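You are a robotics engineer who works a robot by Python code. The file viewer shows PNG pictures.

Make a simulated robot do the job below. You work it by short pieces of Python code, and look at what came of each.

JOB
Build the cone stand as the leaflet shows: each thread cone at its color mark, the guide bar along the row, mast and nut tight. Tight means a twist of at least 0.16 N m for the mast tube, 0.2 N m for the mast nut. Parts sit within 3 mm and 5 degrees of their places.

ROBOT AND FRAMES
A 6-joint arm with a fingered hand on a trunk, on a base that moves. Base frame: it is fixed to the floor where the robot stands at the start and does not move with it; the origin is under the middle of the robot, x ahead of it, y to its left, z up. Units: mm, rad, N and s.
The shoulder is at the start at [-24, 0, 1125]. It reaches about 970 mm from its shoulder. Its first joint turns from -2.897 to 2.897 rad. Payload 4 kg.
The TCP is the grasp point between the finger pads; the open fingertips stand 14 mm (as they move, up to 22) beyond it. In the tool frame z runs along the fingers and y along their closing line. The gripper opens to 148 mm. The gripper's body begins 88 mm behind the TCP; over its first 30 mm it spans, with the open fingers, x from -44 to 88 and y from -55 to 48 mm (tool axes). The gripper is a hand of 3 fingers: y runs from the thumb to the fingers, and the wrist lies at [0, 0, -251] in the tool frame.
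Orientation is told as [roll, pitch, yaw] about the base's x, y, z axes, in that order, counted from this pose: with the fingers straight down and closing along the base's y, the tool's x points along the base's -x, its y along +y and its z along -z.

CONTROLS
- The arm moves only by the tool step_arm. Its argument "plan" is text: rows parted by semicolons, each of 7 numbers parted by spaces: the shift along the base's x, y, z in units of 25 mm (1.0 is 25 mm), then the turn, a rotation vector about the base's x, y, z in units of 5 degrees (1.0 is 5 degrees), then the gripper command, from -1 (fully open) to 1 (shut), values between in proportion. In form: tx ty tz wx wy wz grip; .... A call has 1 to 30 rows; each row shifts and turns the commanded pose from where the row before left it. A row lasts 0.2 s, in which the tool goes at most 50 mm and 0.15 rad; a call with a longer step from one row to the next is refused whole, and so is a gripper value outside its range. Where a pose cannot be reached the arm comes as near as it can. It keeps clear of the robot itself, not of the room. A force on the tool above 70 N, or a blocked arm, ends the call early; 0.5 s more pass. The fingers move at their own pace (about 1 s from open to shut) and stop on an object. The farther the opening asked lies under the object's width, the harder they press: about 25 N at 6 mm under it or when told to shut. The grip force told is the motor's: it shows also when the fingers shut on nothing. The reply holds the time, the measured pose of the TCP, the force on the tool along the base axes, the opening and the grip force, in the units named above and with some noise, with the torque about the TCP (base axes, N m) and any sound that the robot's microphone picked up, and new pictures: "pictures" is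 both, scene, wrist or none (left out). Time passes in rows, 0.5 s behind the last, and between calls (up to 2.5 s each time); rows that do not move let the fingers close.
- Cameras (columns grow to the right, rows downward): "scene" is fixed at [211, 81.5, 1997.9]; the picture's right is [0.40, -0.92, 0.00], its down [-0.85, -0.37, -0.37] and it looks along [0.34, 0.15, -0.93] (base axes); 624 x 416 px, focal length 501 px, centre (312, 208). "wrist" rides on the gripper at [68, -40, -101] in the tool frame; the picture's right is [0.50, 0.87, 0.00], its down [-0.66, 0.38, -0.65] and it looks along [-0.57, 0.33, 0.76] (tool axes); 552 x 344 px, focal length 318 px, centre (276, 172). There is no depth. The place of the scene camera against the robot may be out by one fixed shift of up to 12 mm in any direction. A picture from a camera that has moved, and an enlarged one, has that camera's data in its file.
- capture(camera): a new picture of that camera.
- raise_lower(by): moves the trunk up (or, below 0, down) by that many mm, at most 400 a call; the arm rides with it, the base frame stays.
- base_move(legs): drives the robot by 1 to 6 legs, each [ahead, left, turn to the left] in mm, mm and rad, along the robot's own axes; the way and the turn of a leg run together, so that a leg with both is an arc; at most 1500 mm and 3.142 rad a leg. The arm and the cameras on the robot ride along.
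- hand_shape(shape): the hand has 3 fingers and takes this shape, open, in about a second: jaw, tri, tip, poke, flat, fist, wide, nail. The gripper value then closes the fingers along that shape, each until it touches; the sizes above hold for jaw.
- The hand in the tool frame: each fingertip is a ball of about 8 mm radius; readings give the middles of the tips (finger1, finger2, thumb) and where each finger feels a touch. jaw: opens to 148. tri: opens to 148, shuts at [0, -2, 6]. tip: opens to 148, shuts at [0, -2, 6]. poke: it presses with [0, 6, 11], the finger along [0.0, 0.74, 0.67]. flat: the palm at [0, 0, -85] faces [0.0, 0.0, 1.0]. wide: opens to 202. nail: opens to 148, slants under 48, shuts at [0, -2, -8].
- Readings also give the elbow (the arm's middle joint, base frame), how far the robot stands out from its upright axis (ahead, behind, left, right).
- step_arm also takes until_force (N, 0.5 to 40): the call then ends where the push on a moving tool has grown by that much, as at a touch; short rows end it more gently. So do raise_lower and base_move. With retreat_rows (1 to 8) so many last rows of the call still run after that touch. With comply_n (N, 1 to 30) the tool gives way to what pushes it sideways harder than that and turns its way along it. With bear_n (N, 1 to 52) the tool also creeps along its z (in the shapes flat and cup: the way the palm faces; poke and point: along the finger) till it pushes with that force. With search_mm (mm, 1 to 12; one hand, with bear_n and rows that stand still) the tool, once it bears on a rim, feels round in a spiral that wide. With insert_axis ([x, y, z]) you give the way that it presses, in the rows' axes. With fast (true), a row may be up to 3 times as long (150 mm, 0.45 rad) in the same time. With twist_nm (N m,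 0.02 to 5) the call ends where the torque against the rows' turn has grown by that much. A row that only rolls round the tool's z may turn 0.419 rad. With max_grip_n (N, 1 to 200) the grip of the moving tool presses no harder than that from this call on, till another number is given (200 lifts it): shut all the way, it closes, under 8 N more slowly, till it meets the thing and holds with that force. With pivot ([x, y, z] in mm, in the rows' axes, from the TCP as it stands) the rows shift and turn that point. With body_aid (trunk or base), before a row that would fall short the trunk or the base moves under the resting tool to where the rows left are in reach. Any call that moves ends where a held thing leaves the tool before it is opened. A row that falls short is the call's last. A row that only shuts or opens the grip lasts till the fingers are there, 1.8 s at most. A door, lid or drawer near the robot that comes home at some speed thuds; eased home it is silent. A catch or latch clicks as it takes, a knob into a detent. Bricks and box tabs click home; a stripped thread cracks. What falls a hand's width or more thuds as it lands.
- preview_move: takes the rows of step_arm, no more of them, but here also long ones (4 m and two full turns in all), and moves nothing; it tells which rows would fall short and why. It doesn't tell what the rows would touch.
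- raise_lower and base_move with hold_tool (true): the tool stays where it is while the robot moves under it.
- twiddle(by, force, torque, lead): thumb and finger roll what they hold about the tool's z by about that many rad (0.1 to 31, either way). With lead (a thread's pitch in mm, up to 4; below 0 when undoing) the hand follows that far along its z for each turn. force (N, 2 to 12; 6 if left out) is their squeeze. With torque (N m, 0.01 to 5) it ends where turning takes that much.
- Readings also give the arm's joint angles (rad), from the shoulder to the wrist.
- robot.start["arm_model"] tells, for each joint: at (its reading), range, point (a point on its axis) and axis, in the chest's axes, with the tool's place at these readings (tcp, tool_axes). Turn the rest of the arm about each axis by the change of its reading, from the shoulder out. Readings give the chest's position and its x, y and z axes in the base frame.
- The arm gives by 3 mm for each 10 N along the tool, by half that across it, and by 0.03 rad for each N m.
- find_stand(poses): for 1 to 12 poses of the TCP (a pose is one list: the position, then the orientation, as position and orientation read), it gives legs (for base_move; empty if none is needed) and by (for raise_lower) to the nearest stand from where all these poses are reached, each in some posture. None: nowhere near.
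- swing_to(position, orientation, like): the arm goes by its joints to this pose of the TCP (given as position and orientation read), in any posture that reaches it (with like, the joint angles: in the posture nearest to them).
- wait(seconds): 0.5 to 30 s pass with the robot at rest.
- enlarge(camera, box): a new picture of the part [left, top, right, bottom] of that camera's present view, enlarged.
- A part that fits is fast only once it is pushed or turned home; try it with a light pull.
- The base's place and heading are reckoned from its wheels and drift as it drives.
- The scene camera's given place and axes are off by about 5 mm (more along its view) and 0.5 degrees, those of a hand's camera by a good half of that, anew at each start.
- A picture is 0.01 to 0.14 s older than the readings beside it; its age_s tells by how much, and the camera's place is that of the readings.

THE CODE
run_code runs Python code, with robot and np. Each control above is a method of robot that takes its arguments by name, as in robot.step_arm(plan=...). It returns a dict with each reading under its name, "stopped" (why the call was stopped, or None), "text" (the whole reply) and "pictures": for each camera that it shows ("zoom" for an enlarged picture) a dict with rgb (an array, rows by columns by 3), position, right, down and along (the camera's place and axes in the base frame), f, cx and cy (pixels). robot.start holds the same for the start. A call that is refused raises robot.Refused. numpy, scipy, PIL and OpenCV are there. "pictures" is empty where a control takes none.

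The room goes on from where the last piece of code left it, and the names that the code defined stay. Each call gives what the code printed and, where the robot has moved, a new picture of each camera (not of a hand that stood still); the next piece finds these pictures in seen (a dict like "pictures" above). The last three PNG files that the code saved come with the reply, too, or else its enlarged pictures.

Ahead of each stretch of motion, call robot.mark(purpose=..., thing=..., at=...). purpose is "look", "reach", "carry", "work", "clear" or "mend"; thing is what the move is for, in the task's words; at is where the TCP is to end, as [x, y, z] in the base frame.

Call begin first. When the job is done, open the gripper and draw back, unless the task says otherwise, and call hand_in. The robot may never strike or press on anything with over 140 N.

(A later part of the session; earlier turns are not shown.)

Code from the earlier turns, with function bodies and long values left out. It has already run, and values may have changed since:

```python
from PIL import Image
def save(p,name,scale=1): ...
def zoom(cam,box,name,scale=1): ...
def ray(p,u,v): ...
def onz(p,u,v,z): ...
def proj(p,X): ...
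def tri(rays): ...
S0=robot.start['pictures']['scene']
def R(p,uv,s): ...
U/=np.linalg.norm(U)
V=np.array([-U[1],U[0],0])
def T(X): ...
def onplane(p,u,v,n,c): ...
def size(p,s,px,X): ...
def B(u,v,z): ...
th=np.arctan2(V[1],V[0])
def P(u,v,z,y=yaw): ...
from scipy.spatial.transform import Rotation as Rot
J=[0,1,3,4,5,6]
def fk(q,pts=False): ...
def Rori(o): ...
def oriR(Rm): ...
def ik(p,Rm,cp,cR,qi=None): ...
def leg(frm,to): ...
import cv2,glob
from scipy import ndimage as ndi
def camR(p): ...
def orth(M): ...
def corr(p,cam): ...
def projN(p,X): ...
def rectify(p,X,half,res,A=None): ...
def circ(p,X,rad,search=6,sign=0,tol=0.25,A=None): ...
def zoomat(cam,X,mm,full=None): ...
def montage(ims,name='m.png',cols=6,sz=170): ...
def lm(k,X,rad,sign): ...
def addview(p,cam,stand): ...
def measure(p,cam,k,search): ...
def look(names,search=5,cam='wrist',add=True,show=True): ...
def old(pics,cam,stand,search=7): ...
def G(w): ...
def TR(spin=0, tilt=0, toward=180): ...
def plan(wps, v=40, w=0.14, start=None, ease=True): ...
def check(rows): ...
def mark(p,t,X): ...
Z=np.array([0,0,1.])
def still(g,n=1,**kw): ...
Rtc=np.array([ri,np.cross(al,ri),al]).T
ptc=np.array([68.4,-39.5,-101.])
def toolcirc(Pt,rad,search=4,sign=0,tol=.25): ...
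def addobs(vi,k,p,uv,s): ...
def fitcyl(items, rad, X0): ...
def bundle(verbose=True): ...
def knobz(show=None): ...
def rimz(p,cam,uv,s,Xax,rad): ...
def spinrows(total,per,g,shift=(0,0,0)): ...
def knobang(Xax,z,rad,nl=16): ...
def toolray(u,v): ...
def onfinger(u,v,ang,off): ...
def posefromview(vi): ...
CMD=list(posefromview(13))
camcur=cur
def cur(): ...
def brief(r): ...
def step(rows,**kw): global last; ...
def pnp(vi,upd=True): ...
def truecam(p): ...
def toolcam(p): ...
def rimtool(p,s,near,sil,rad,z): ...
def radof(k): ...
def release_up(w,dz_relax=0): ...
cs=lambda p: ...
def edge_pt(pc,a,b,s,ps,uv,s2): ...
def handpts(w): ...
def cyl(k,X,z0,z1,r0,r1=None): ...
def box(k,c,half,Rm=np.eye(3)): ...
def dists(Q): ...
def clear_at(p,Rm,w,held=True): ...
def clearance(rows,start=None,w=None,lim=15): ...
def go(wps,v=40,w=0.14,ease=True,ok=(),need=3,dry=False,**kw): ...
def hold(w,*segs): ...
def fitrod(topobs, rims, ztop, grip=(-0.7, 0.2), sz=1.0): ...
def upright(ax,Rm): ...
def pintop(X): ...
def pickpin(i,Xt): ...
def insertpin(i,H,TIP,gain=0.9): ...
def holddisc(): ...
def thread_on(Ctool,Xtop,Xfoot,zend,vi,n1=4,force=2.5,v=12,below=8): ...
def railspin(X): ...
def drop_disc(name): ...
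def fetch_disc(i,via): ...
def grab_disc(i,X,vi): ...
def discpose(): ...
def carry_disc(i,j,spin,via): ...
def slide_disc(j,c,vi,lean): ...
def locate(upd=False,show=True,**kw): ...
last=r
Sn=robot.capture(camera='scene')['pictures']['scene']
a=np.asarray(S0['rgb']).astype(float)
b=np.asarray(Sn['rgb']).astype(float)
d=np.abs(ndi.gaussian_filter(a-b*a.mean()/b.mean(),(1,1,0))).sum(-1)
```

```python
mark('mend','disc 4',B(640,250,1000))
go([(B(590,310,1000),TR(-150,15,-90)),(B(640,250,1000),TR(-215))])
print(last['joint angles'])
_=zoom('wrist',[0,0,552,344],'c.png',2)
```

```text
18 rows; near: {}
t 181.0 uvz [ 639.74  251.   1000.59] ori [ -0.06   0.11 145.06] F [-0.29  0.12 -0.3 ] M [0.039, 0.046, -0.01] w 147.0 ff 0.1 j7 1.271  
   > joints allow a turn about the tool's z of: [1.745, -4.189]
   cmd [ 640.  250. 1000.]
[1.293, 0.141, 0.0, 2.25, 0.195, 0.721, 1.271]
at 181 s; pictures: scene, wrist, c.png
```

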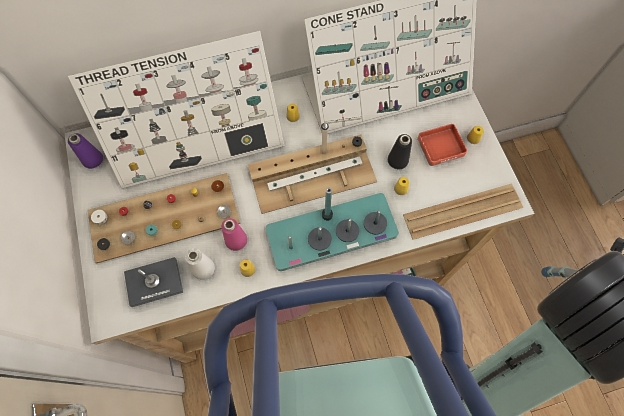

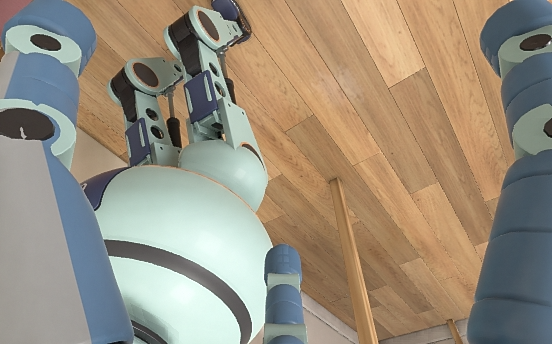

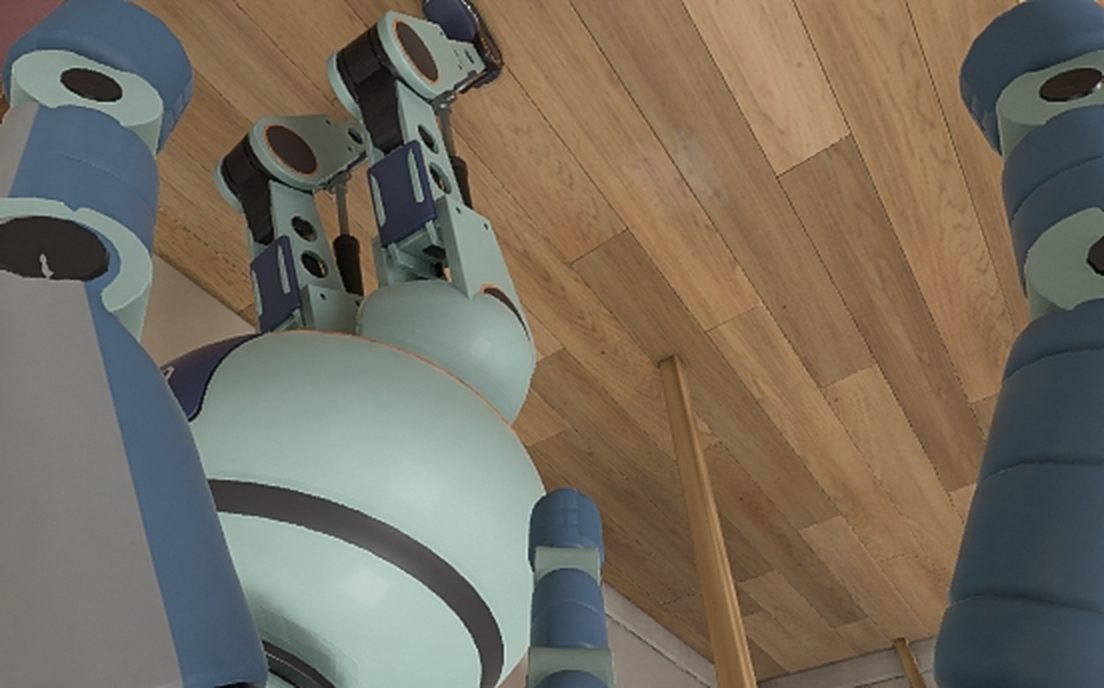

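```python
FLOORV=[robot.capture(camera='wrist')['pictures']['wrist']]
mark('mend','disc 4',B(700,200,850))
go([(B(700,200,850),TR(-125))])
print(last['joint angles'])
FLOORV.append(zoom('wrist',[0,0,552,344],'c.png',2))
```

```text
13 rows; near: {}
t 183.9 uvz [700.02 201.47 848.41] ori [   0.     -0.34 -124.91] F [ 0.44 -0.1   0.1 ] M [-0.017, 0.027, 0.01] w 147.0 ff 0.0 j7 -0.585  
   > joints allow a turn about the tool's z of: [3.491, -2.443]
   cmd [699.99 200.   850.  ]
[1.403, 0.595, 0.0, 2.164, 0.346, 0.379, -0.585]
at 184 s; pictures: scene, wrist, c.png
```

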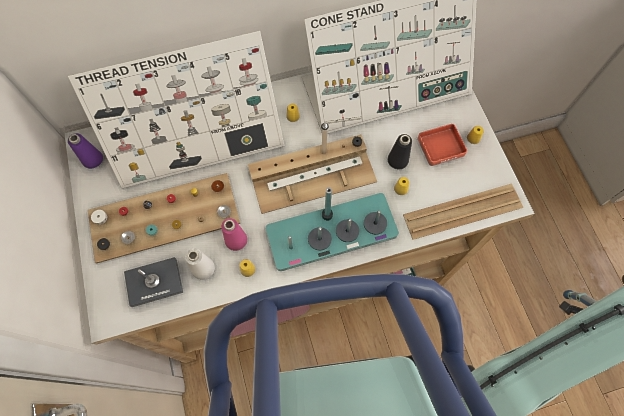

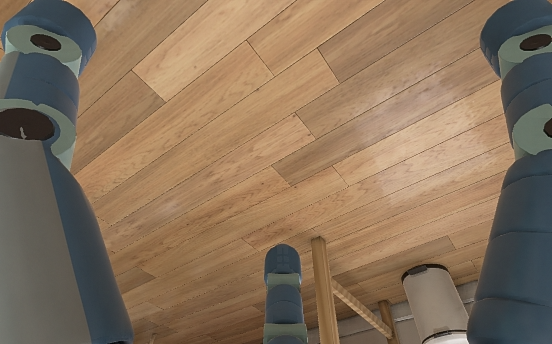

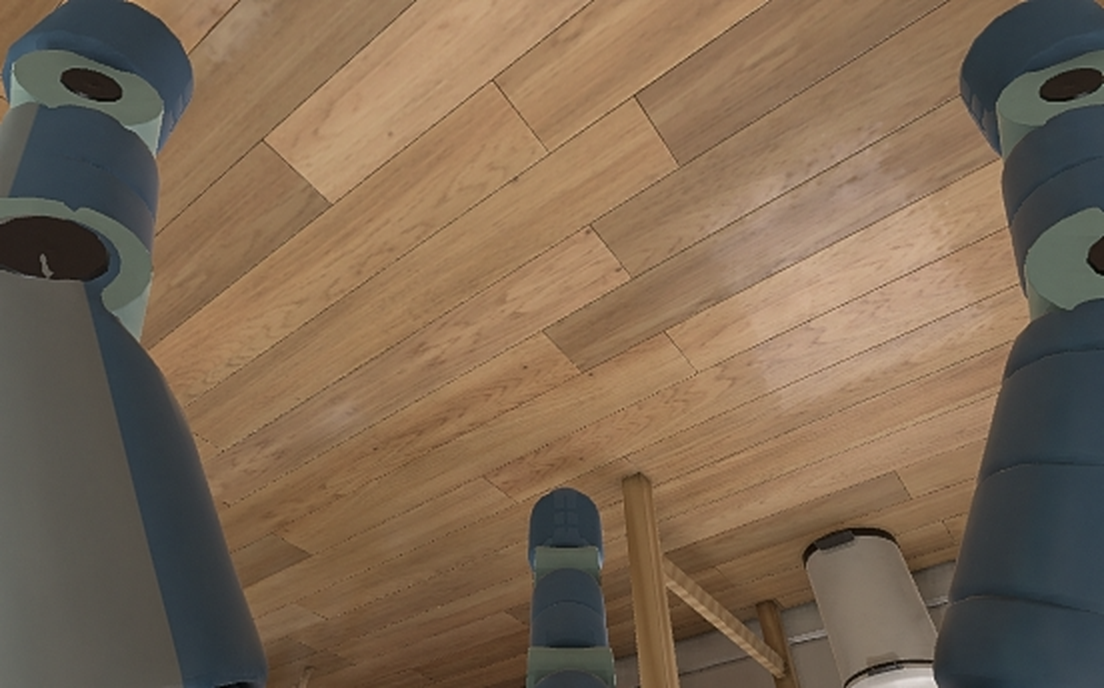

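```python
wp=[(B(740,150,700),TR(-55,15,190)),(B(740,60,520),TR(25,22,205))]
rows=go(wp,dry=True);print(check(rows))
cp=np.array(last['chest position']);cR=np.array(last['chest axes']).T
def joints(rows,every=3):
    p,Rm=cur();q=np.array(last['joint angles']);cp=np.array(last['chest position']);cR=np.array(last['chest axes']).T
    for i,row in enumerate(rows):
        p=p+np.array(row[:3])*25;Rm=Rot.from_rotvec(np.radians(np.array(row[3:6])*5)).as_matrix()@Rm;q,e=ik(p,Rm,cp,cR,q)
        if i%every==0 or i==len(rows)-1: print(i,q[J],round(e,1))
joints(rows)
if 'every row' in check(rows):
    mark('mend','disc 4',wp[-1][0]);go(wp);FLOORV.append(zoom('wrist',[0,0,552,344],'c.png',2))
```

```text
20 rows; near: {}
would fall short: row 12, 13, 14, 15, 16, 17, 18, 19, 20 (row 12: joint 6 at its end (1 is at the shoulder); short by 9.0 mm and 0.07 rad; another posture of the arm reaches the last pose; with body_aid the robot looks for a place from which the rows are in reach)
0 [ 1.42  0.61  2.16  0.41  0.37 -0.73] 0.0
3 [ 1.5   0.77  2.1   0.81  0.33 -1.6 ] 0.0
6 [ 1.57  0.93  1.99  1.01  0.39 -2.29] 0.0
9 [ 1.64  1.1   1.86  1.02  0.47 -2.78] 0.0
12 [ 1.67  1.27  1.66  0.81  0.55 -3.  ] 16.3
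15 [ 1.65  1.44  1.4   0.48  0.64 -3.  ] 50.9
18 [ 1.58  1.56  1.3   0.16  0.52 -3.  ] 90.1
19 [ 1.57  1.57  1.33  0.09  0.44 -3.  ] 95.9
at 184 s; pictures: scene, wrist
```

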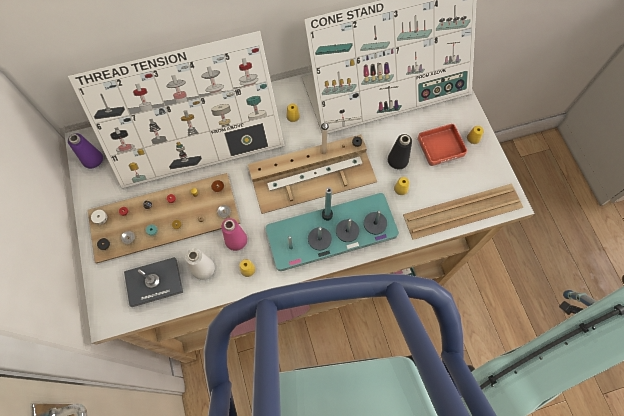

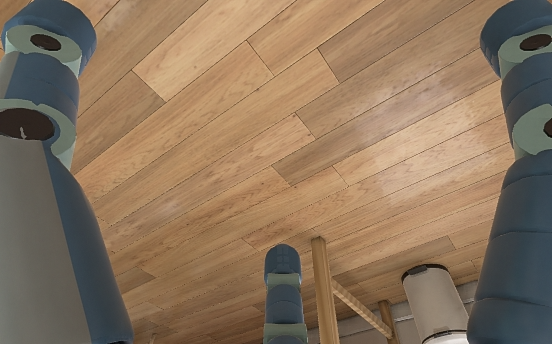

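```python
def lookpose(cam,target,roll):
    a=np.array(target,float)-cam;a/=np.linalg.norm(a);r_=np.cross(a,Z);r_/=np.linalg.norm(r_);d=np.cross(a,r_)
    Rc=np.array([r_,d,a]).T@Rot.from_rotvec([0,0,np.radians(roll)]).as_matrix();Rm=Rc@Rtc.T;return cam-Rm@ptc,Rm
cand=[]
for roll in range(0,360,20):
    p1,R1=lookpose(B(640,40,560),B(280,650,200),roll);rows=plan([(p1,R1)])
    p,Rm=cur();q=np.array(last['joint angles']);worst=0;mj=9
    for row in rows:
        p=p+np.array(row[:3])*25;Rm=Rot.from_rotvec(np.radians(np.array(row[3:6])*5)).as_matrix()@Rm;q,e=ik(p,Rm,cp,cR,q);worst=max(worst,e);mj=min(mj,abs(q[5]))
    print(roll,len(rows),round(worst,1),round(mj,2),q[J],T(p1),check(rows)[:40] if len(rows)<=30 else '')
```

```text
0 15 99.0 0.42 [ 1.9   2.06  0.93  0.76  1.66 -1.  ] [580.51 140.83 507.71] would fall short: row 12, 13, 14, 15 (ro
20 16 89.9 0.42 [ 1.99  2.06  1.03  0.89  1.59 -0.72] [582.49 141.79 507.36] would fall short: row 13, 14, 15, 16 (ro
40 17 72.2 0.42 [ 2.06  2.06  1.12  1.01  1.51 -0.47] [584.41 142.34 506.36] would fall short: row 14, 15, 16, 17 (ro
60 18 48.1 0.42 [ 2.11  2.06  1.2   1.12  1.41 -0.26] [586.04 142.4  504.84] would fall short: row 16, 17, 18 (row 16
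80 19 19.6 0.41 [ 2.14  2.06  1.27  1.23  1.32 -0.07] [587.18 141.96 502.97] would fall short: row 18, 19 (row 18: jo
100 21 0.0 0.41 [2.13 2.01 1.41 1.37 1.17 0.07] [587.69 141.09 500.98] every row is in reach
120 22 0.0 0.4 [2.05 1.88 1.62 1.6  0.98 0.19] [587.51 139.88 499.11] every row is in reach
140 24 0.0 0.4 [1.91 1.77 1.76 1.8  0.81 0.39] [586.67 138.49 497.59] every row is in reach
160 23 125.8 0.13 [ 1.77  1.68  1.8  -1.3  -0.61 -2.37] [585.26 137.07 496.59] would fall short: row 6, 7, 8, 9, 10, 11
180 21 103.1 0.03 [ 1.66  1.63  1.74 -1.63 -0.44 -1.67] [583.45 135.8  496.25] would fall short: row 7, 8, 9, 10, 11, 1
200 19 66.9 0.29 [ 1.41  1.63  1.49  0.29  0.53 -3.  ] [581.47 134.84 496.6 ] would fall short: row 10, 11, 12, 13, 14
220 18 16.5 0.34 [ 1.51  1.72  1.32  0.37  0.81 -3.  ] [579.55 134.29 497.59] would fall short: row 17 (row 17: joint 
240 17 0.0 0.38 [ 1.53  1.85  1.05  0.31  1.14 -2.74] [577.92 134.23 499.12] every row is in reach
260 16 4.9 0.39 [ 1.54  2.06  0.66  0.3   1.53 -2.42] [576.78 134.66 500.99] would fall short: row 16 (row 16: joint 
280 15 37.0 0.4 [ 1.58  2.06  0.68  0.34  1.61 -2.17] [576.27 135.54 502.98] would fall short: row 14, 15 (row 14: jo
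300 14 64.8 0.41 [ 1.64  2.06  0.71  0.41  1.67 -1.91] [576.45 136.74 504.85] would fall short: row 12, 13, 14 (row 12
320 14 85.9 0.41 [ 1.71  2.06  0.77  0.51  1.7  -1.62] [577.29 138.14 506.37] would fall short: row 11, 12, 13, 14 (ro
340 14 97.8 0.42 [ 1.81  2.06  0.85  0.64  1.69 -1.31] [578.7  139.56 507.37] would fall short: row 11, 12, 13, 14 (ro
at 184 s; pictures: scene, wrist
```

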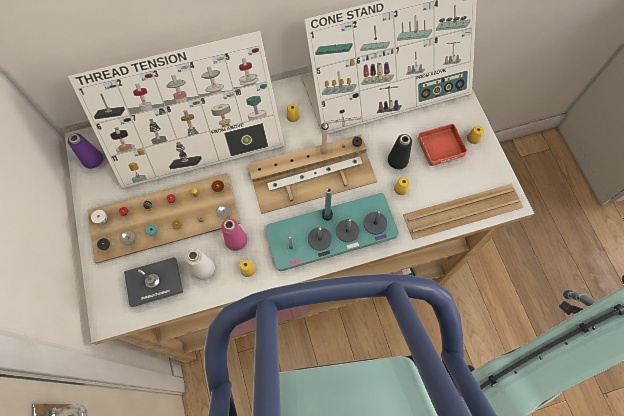

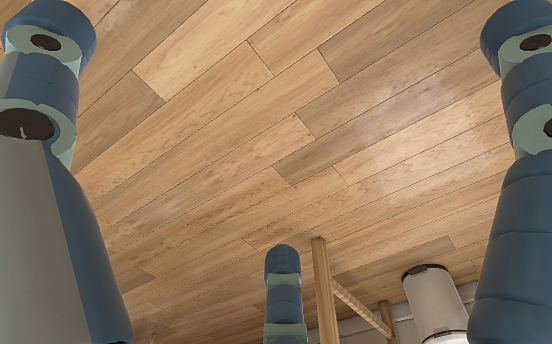

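```python
p1,R1=lookpose(B(640,40,560),B(280,650,200),238)
mark('mend','disc 4',p1);go([(p1,R1)])
k=robot.enlarge(camera='wrist',box=[0,0,552,344])['pictures']['zoom'];FLOORV.append(k)
Image.fromarray(np.asarray(k['rgb']).astype(np.uint8)).resize((1104,688),Image.LANCZOS).rotate(-238,expand=True,resample=Image.BICUBIC).save('c.png')
```

```text
17 rows; near: {}
t 187.8 uvz [576.81 134.52 500.21] ori [46.52 18.91  0.28] F [-0.1  -0.44 -0.3 ] M [-0.035, -0.01, -0.03] w 147.0 ff 0.0 j7 -2.777  
   > joints allow a turn about the tool's z of: [5.76, -0.175]
   cmd [578.08 134.22 498.96]
at 188 s; pictures: scene, wrist, c.png
```

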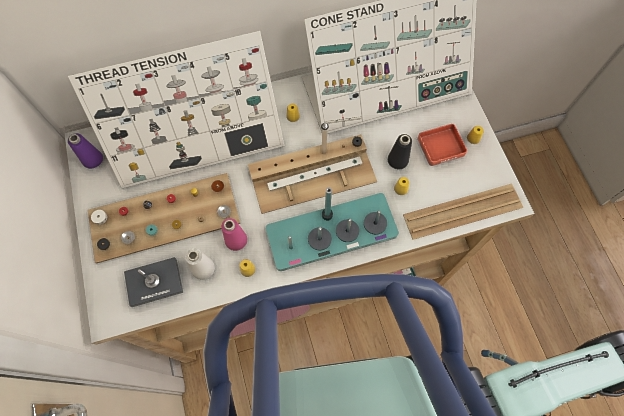

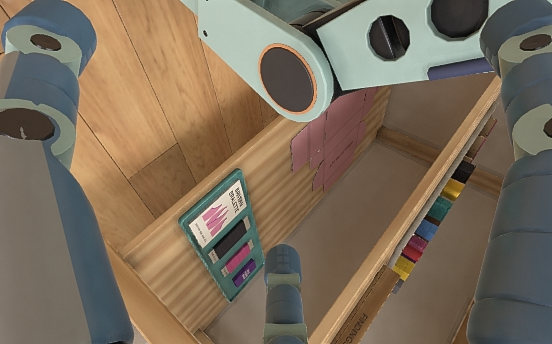

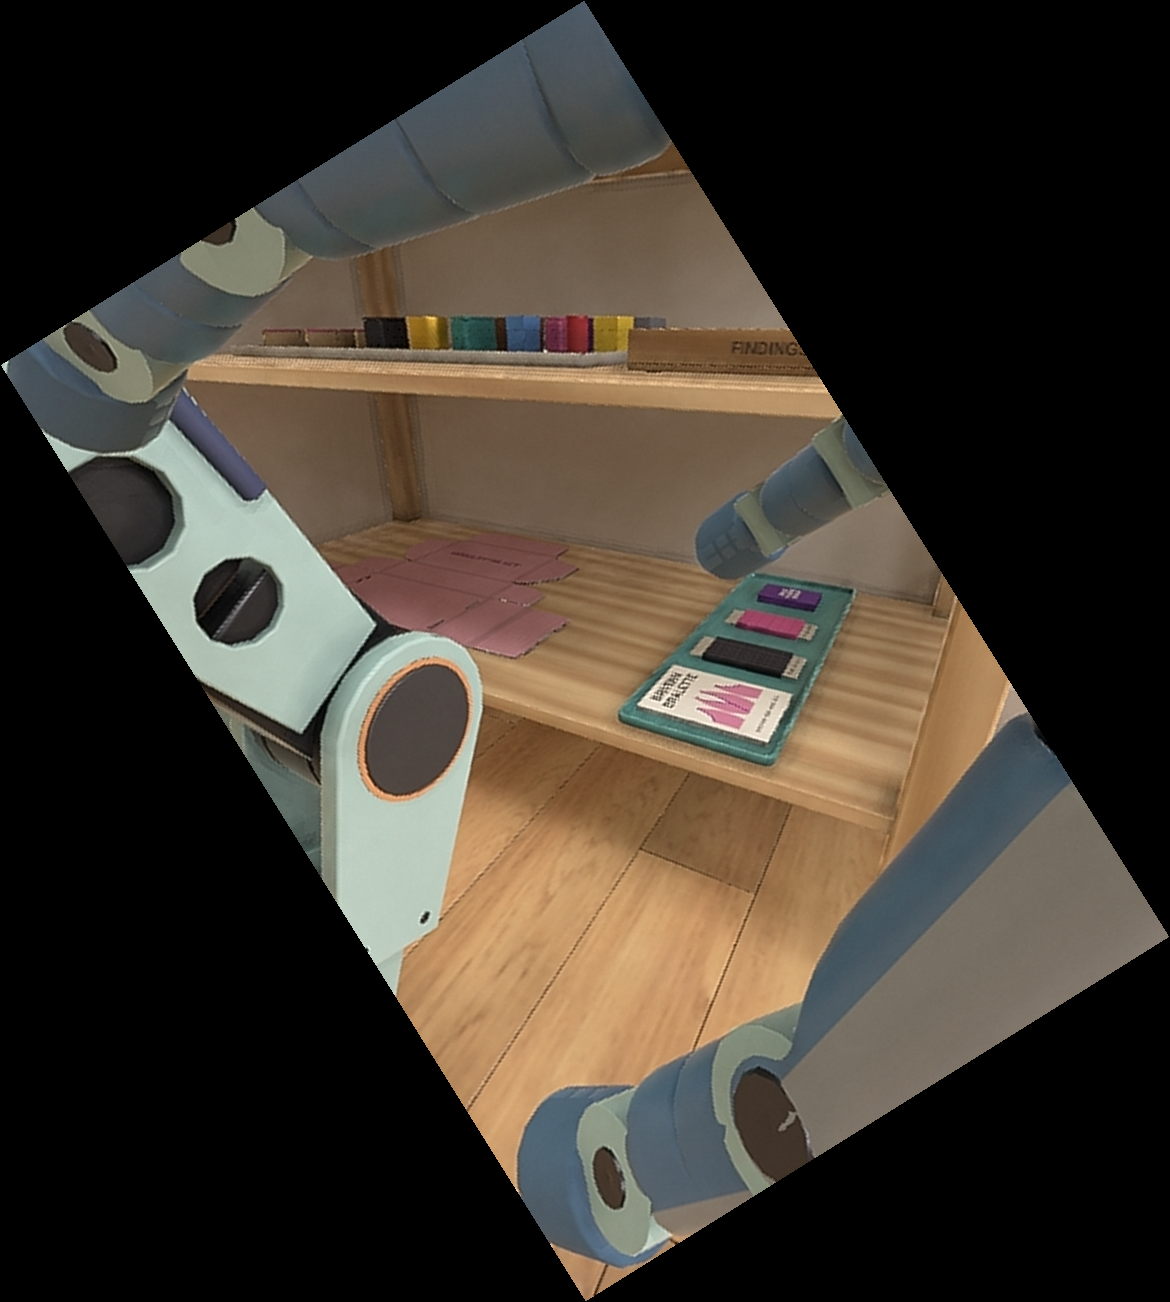

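```python
fs=sorted(glob.glob('*.png'));print(len(fs),[f for f in fs if 'zoom' not in f][-24:])
im=Image.open([f for f in fs if 'wrist' in f][-1]);print(im.info)
```

```text
5 ['a.png', 'b.png', 'c.png', 'm.png', 'z.png']
Traceback (most recent call last):
  File "code83", line 3, in <module>
    im=Image.open([f for f in fs if 'wrist' in f][-1]);print(im.info)
                  ~~~~~~~~~~~~~~~~~~~~~~~~~~~~~~~^^^^
IndexError: list index out of range
at 188 s; pictures: none, as the robot has not moved
```

```python
def floormap(pics,name='a.png',ur=(-900,2300),vr=(-2000,1200),res=4):
    us=np.arange(*ur,res);vs_=np.arange(vr[1],vr[0],-res);Gd=us[None,:,None]*U+vs_[:,None,None]*V;M=np.zeros(Gd.shape,np.uint8)
    for p_,cam in pics:
        pc=corr(p_,cam);uv=projN(pc,Gd).astype(np.float32);front=((Gd-pc['position'])@pc['along'])>0
        im=cv2.remap(np.asarray(p_['rgb']).astype(np.uint8),uv[...,0],uv[...,1],cv2.INTER_LINEAR).astype(int)
        wood=(im[...,0]-im[...,2]>35)&(im[...,1]>im[...,2]+10)&front;M[wood]=im[wood]
    def px(u,v): return (int((u-ur[0])/res),int((vr[1]-v)/res))
    cv2.rectangle(M,px(-365,1030),px(718,480),(0,255,255),1);cv2.circle(M,px(300,165),6,(0,0,255),-1)
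    for u in range(-500,2300,500): cv2.putText(M,str(u),px(u,1150),0,.4,(255,255,255),1)
    for v in range(-1500,1200,500): cv2.putText(M,str(v),px(-890,v),0,.4,(255,255,255),1)
    Image.fromarray(M).save(name)
floormap([(f_,'wrist') for f_ in FLOORV]+[(robot.capture(camera='scene')['pictures']['scene'],'scene')])
```

```text
at 188 s; pictures: a.png
```

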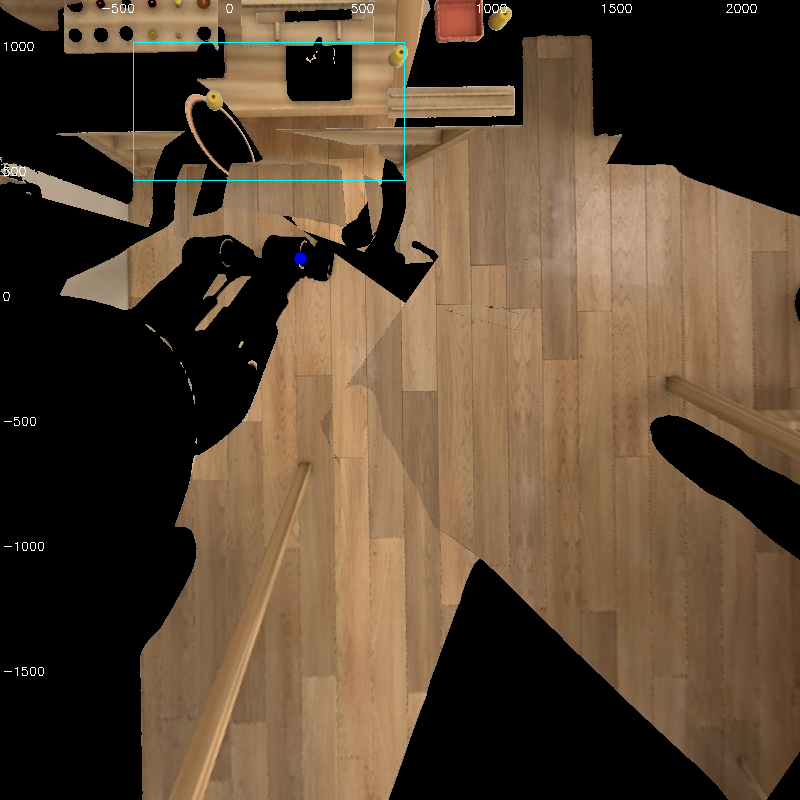

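```python
def findlook(cam,target,rolls=range(0,360,20)):
    out=[];cp=np.array(last['chest position']);cR=np.array(last['chest axes']).T
    for roll in rolls:
        p1,R1=lookpose(cam,target,roll);rows=plan([(p1,R1)])
        if len(rows)<=30 and 'every row' in check(rows): out.append((len(rows),roll,p1,R1))
    print([(o[0],o[1]) for o in out]);return sorted(out,key=lambda o:o[0])
def showlook(roll,name='c.png'):
    k=robot.enlarge(camera='wrist',box=[0,0,552,344])['pictures']['zoom'];FLOORV.append(k)
    Image.fromarray(np.asarray(k['rgb']).astype(np.uint8)).resize((1104,688),Image.LANCZOS).save(name)
o=findlook(B(640,-120,560),B(-200,-200,0))
```

```text
[(11, 220), (10, 240), (9, 260)]
at 188 s; pictures: scene, wrist
```

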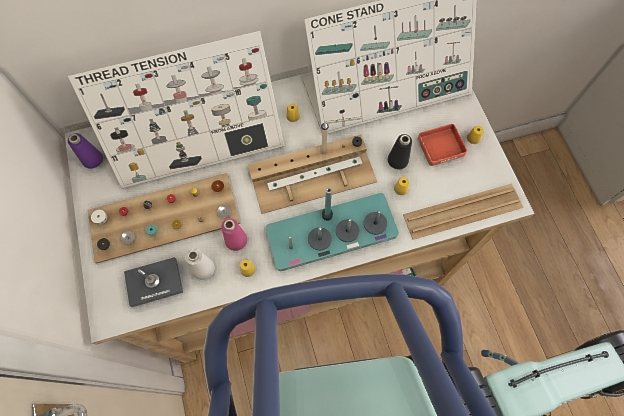

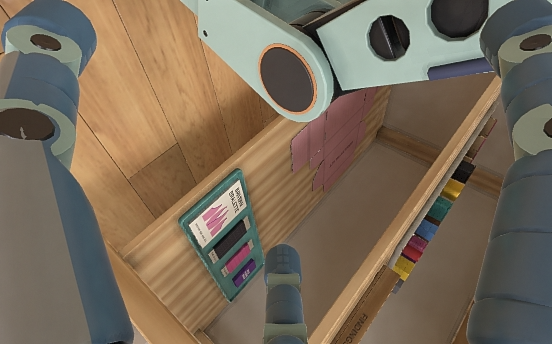

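```python
n,roll,p1,R1=[x for x in o if x[1]==220][0];print(T(p1),T(p1-251*R1[:,2]))
mark('mend','disc 4',p1);go([(p1,R1)]);showlook(roll)
```

```text
[ 536.88 -133.98  485.09] [614.93 -20.43 694.89]
11 rows; near: {}
t 190.4 uvz [ 536.31 -131.83  484.84] ori [32.14  9.05 70.69] F [ 0.37 -0.18  0.2 ] M [0.004, -0.042, 0.01] w 147.0 ff 0.0 j7 -2.562  
   > joints allow a turn about the tool's z of: [5.585, -0.349]
   cmd [ 536.88 -133.98  485.09]
at 190 s; pictures: scene, wrist, c.png
```

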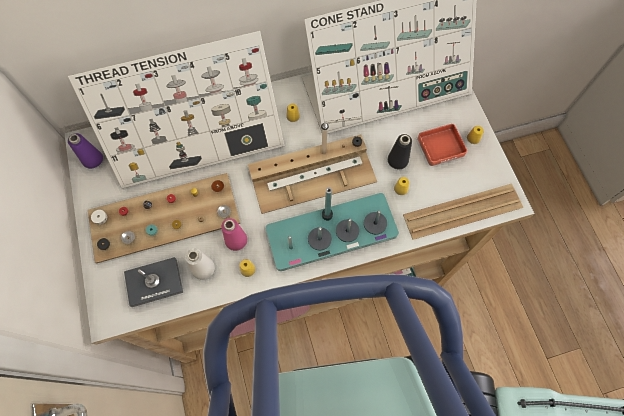

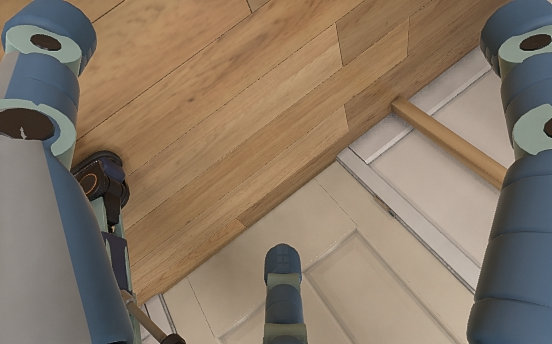

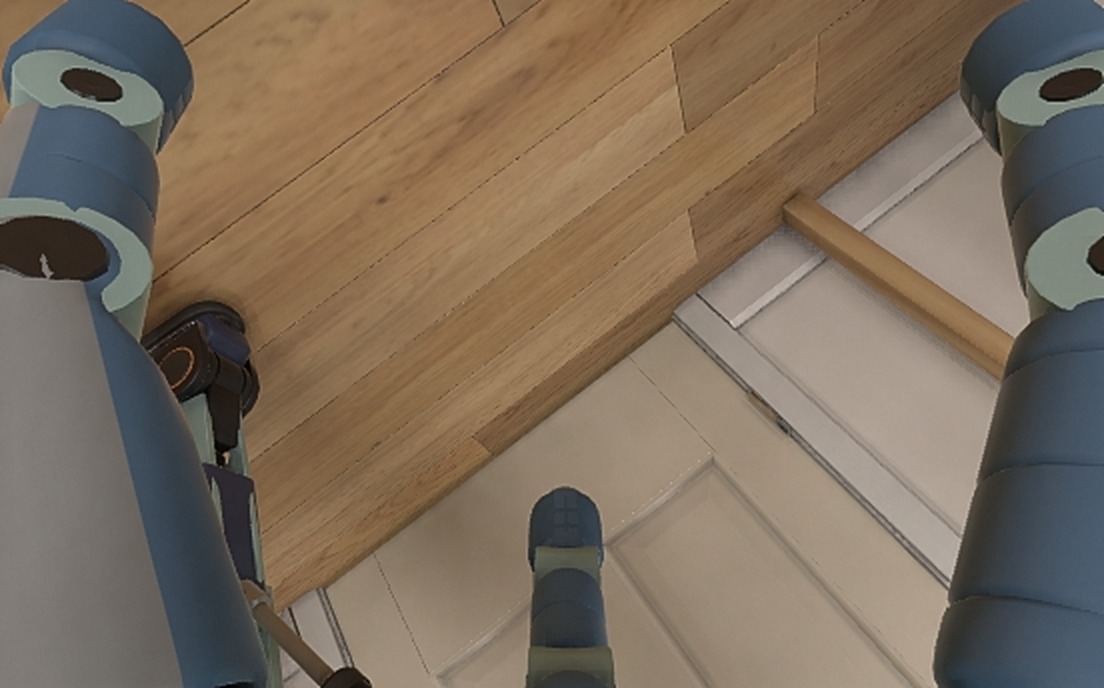

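```python
floormap([(f_,'wrist') for f_ in FLOORV]+[(robot.capture(camera='scene')['pictures']['scene'],'scene')],ur=(-500,1500),vr=(-700,1100),res=2)
```

```text
at 190 s; pictures: a.png
```

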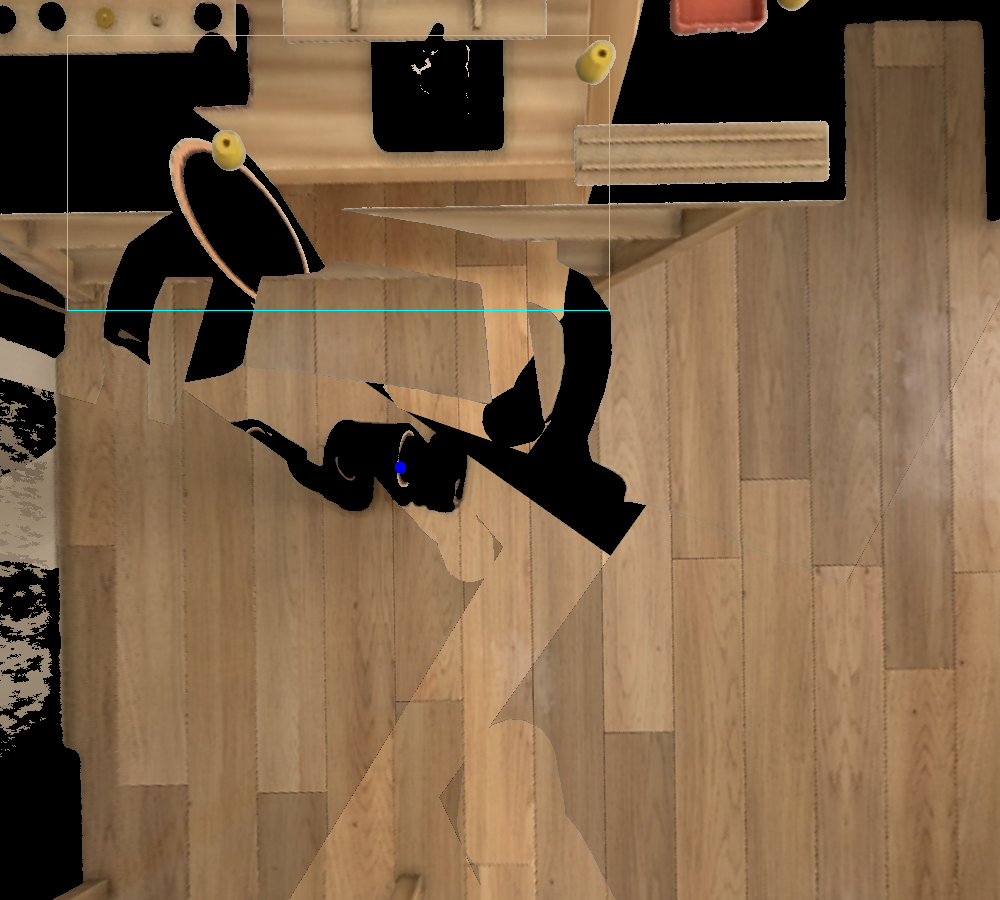

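```python
o=findlook(B(740,170,520),B(180,1030,380),range(0,360,15))
for n,roll,p1,R1 in o: print(roll,T(p1),T(p1-251*R1[:,2]))
```

```text
[]
at 190 s; pictures: scene, wrist
```

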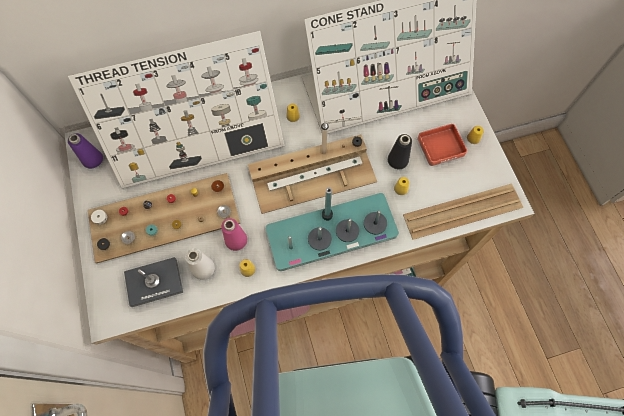

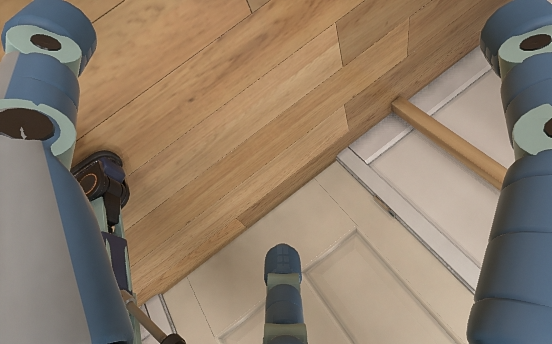

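```python
res_=[];q_=np.array(last['joint angles']);cp=np.array(last['chest position']);cR=np.array(last['chest axes']).T
for z in (420,460,500):
  for (u,v) in [(620,170),(680,200),(620,280)]:
    for dep in (22,30):
      for roll in range(160,280,15):
        cam=B(u,v,z);a=np.radians(25);tg=cam+B(-np.sin(a),np.cos(a),-np.tan(np.radians(dep)))*500
        p1,R1=lookpose(cam,tg,roll);q,e=ik(p1,R1,cp,cR,q_)
        if e<0.5 and q[1]<2.0 and q[6]>-2.9 and q[3]>0.3:
            rows=plan([(p1,R1)])
            if 'every row' in check(rows): res_.append((z,u,v,dep,roll,len(rows),T(p1).round(0).tolist()))
for x in res_[:30]: print(x)
```

```text
(420, 620, 280, 30, 160, 15, [576.0, 379.0, 351.0])
(460, 620, 170, 30, 160, 12, [576.0, 269.0, 391.0])
(460, 620, 280, 30, 160, 15, [576.0, 379.0, 391.0])
(500, 620, 170, 30, 235, 12, [569.0, 267.0, 433.0])
at 190 s; pictures: scene, wrist
```

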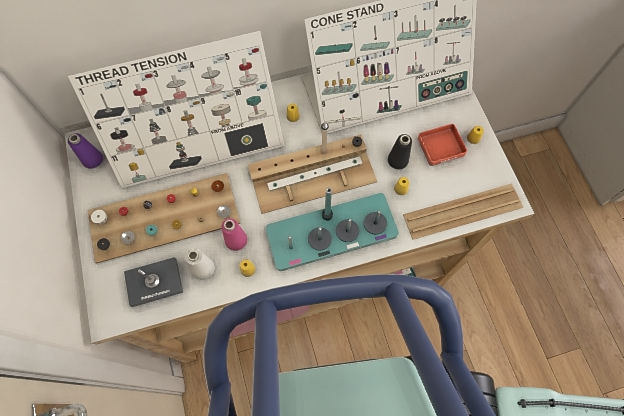

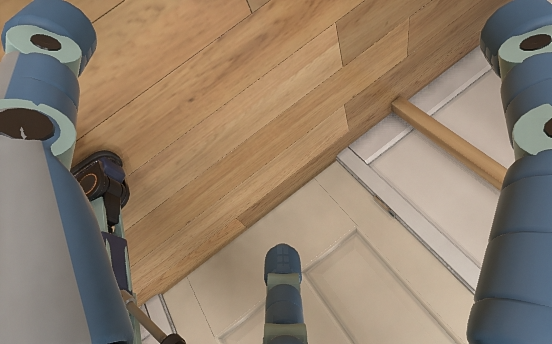

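```python
cam=B(620,170,500);a=np.radians(25);p1,R1=lookpose(cam,cam+B(-np.sin(a),np.cos(a),-np.tan(np.radians(30)))*500,235)
mark('mend','disc 4',p1+B(0,-250,-275));go([(p1,R1)])
def basemove(legs,**kw):
    global last
    b0=np.array(last['robot x, y, heading']);r=robot.base_move(legs=legs,**kw);last=r;p,Rm=camcur();CMD[:]=[(p+np.array(r['position'])-B(0.8,0.5,-0.6))/2,Rm];brief(r)
    b=r['robot x, y, heading'];print('robot',T(np.array([b[0],b[1],0]))[:2],np.degrees(b[2]-th).round(1),r['stands out']);return r
BASE1=np.array(last['robot x, y, heading']);print(BASE1)
basemove([[-250,0,0]])
_=zoom('scene',[160,230,460,416],'a.png',2)
```

```text
12 rows; near: {}
t 193.3 uvz [568.21 268.27 430.72] ori [42.34 18.33 -4.94] F [-0.45  0.24 -0.4 ] M [-0.012, -0.029, -0.03] w 147.0 ff 0.1 j7 -2.634  
   > joints allow a turn about the tool's z of: [5.585, -0.349]
   cmd [569.13 266.61 432.78]
[ 317.3 -127.8    0.7]
t 195.4 uvz [570.7   17.45 431.44] ori [42.4  18.22 -5.28] F [-0.21 -0.09 -0.2 ] M [-0.009, 0.021, 0.02] w 147.0 ff 0.1 j7 -2.637  
   cmd [570.7   17.45 431.44]
robot [304.94 -89.97] 0.3 [260.0, 278.0, 345.0, 503.0]
at 195 s; pictures: scene, wrist, a.png
```

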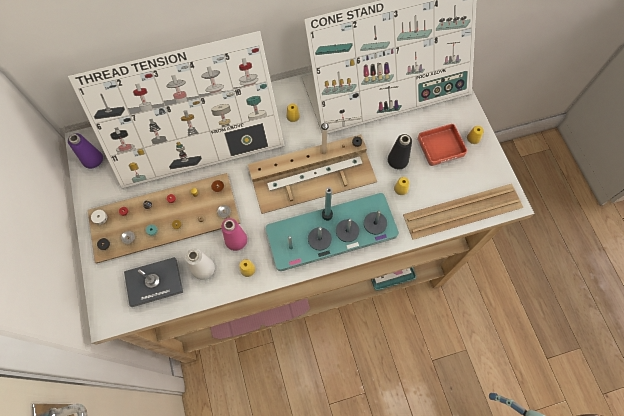

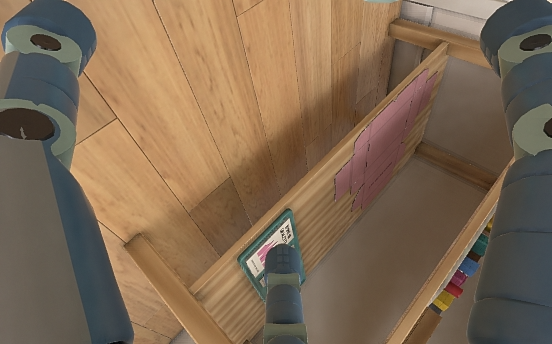

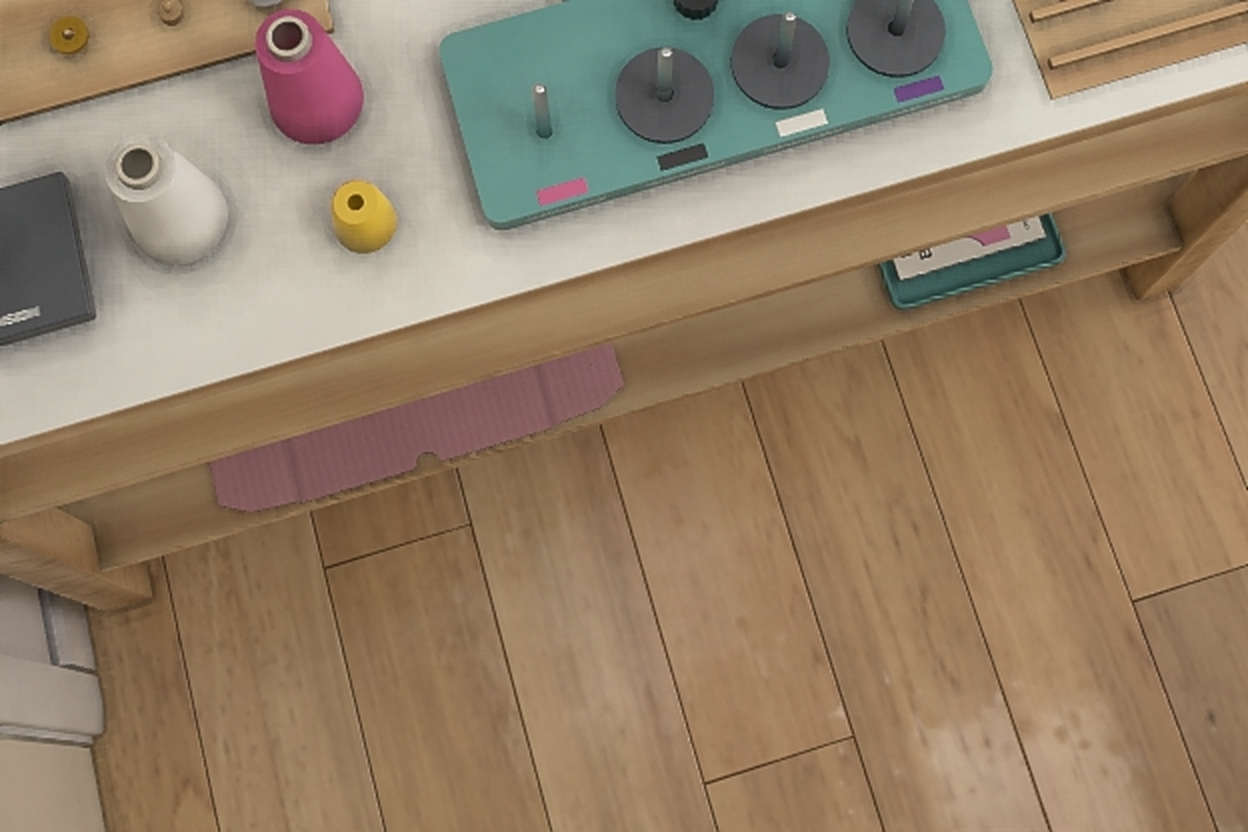

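```python
def trunk(by,**kw):
    global last
    r=robot.raise_lower(by=by,**kw);last=r;p,Rm=camcur();CMD[:]=[(p+np.array(r['position'])-B(0.8,0.5,-0.6))/2,Rm];brief(r)
    print('chest',T(np.array(r['chest position'])),np.round(r['chest axes'],3).tolist(),r['stands out'],r['trunk travel left (down, up)'],r['joint angles']);return r
FLOORV.append(robot.capture(camera='wrist')['pictures']['wrist'])
trunk(-240)
k=robot.enlarge(camera='wrist',box=[0,0,552,344])['pictures']['zoom'];FLOORV.append(k)
Image.fromarray(np.asarray(k['rgb']).astype(np.uint8)).resize((1104,688),Image.LANCZOS).rotate(-235,expand=True,resample=Image.BICUBIC).save('c.png')
```

```text
t 198.8 uvz [570.67  16.06 192.36] ori [42.4  18.11 -5.28] F [ 0.01 -0.14  0.6 ] M [-0.037, 0.018, -0.01] w 147.0 ff 0.0 j7 -2.71  
   cmd [570.67  16.06 192.36]
chest [ 302.91 -138.21  888.3 ] [[0.743, 0.625, -0.24], [-0.644, 0.765, 0.0], [0.183, 0.154, 0.971]] [260.0, 312.0, 345.0, 505.0] [-35.0, 282.0] [1.154, 1.923, 0.0, 0.901, 0.754, 1.101, -2.71]
at 199 s; pictures: scene, wrist, c.png
```

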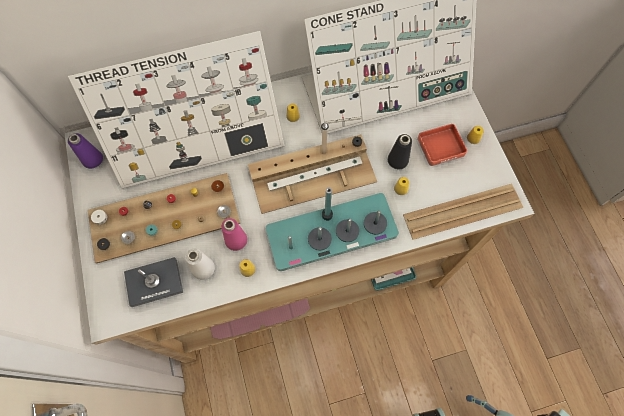

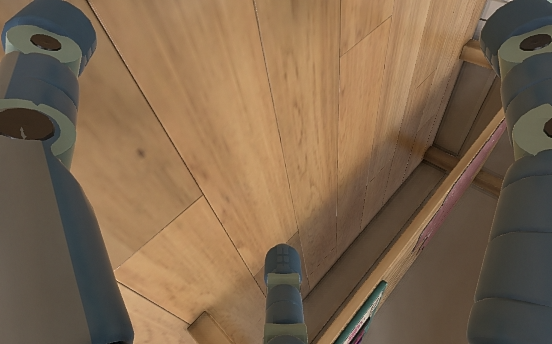

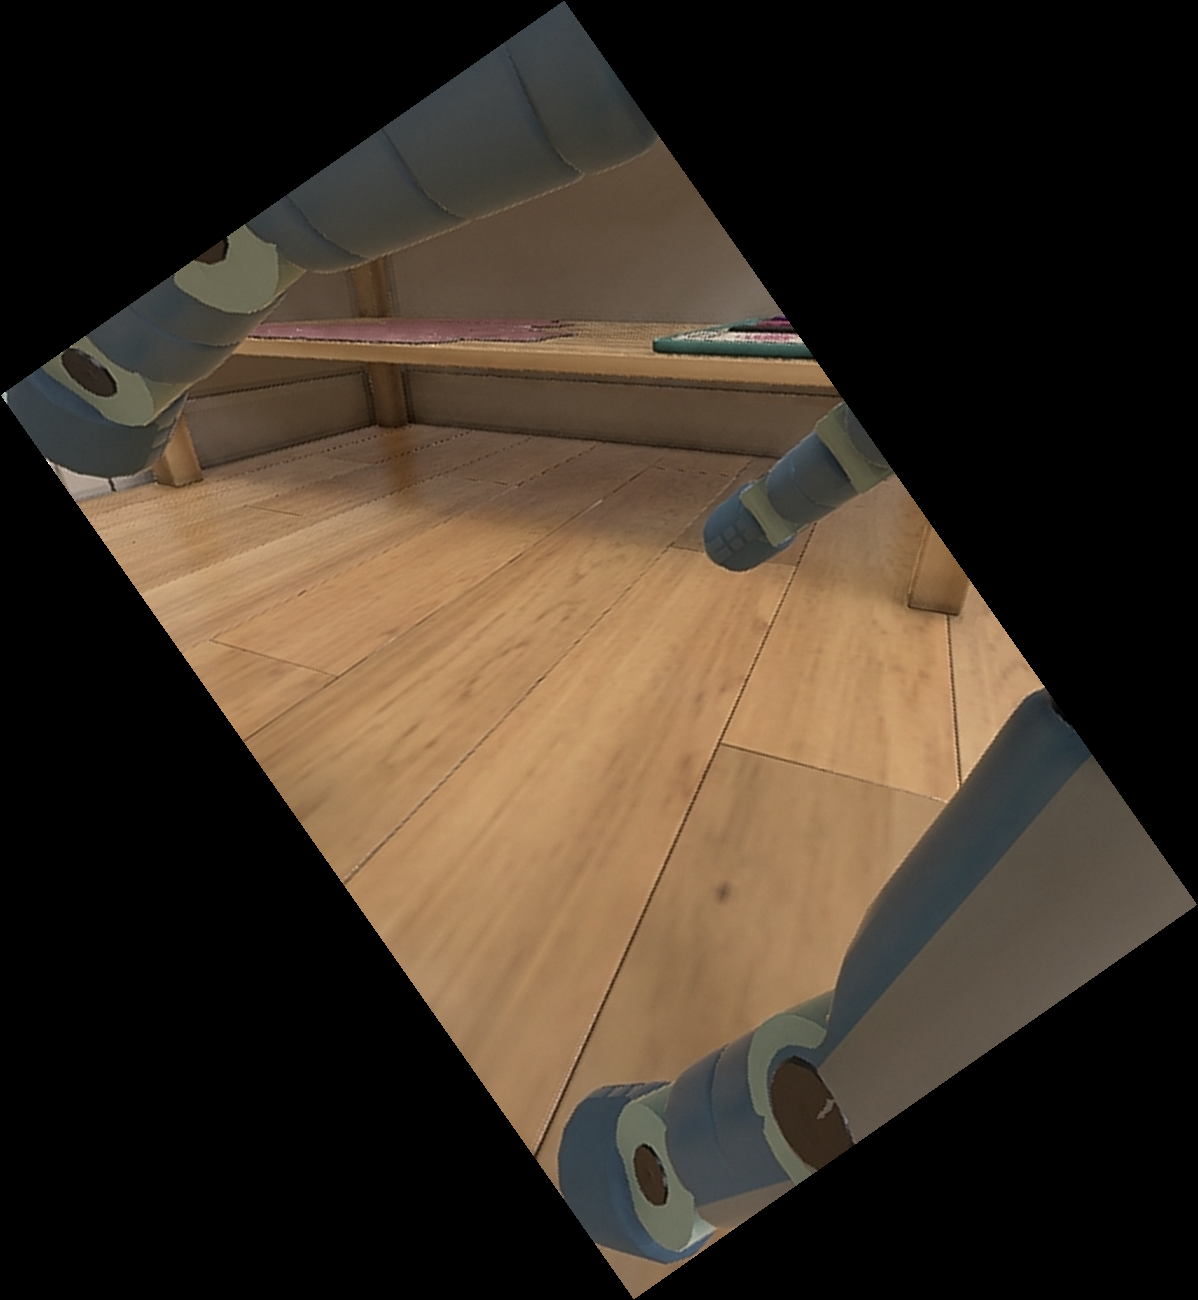

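```python
p,Rm=cur();wr=p-251*Rm[:,2]
for ang in (-42,-35):
    Rn=Rot.from_rotvec([0,0,np.radians(ang)]).as_matrix()@Rm;pn=wr+251*Rn[:,2];rows=plan([(pn,Rn)]);t=check(rows);print(t)
    if 'every row' in t: break
mark('mend','disc 4',pn);step(rows)
k=robot.enlarge(camera='wrist',box=[0,0,552,344])['pictures']['zoom'];FLOORV.append(k)
Image.fromarray(np.asarray(k['rgb']).astype(np.uint8)).resize((1104,688),Image.LANCZOS).rotate(-235,expand=True,resample=Image.BICUBIC).resize((800,868)).save('c.png')
```

```text
every row is in reach
t 200.6 uvz [649.58 118.85 191.67] ori [ 42.4   18.16 -47.16] F [-0.49 -0.11 -0.7 ] M [-0.006, -0.008, -0.01] w 147.0 ff 0.0 j7 -2.464  
   > joints allow a turn about the tool's z of: [5.411, -0.524]
   cmd [648.34 118.   192.36]
at 201 s; pictures: scene, wrist, c.png
```

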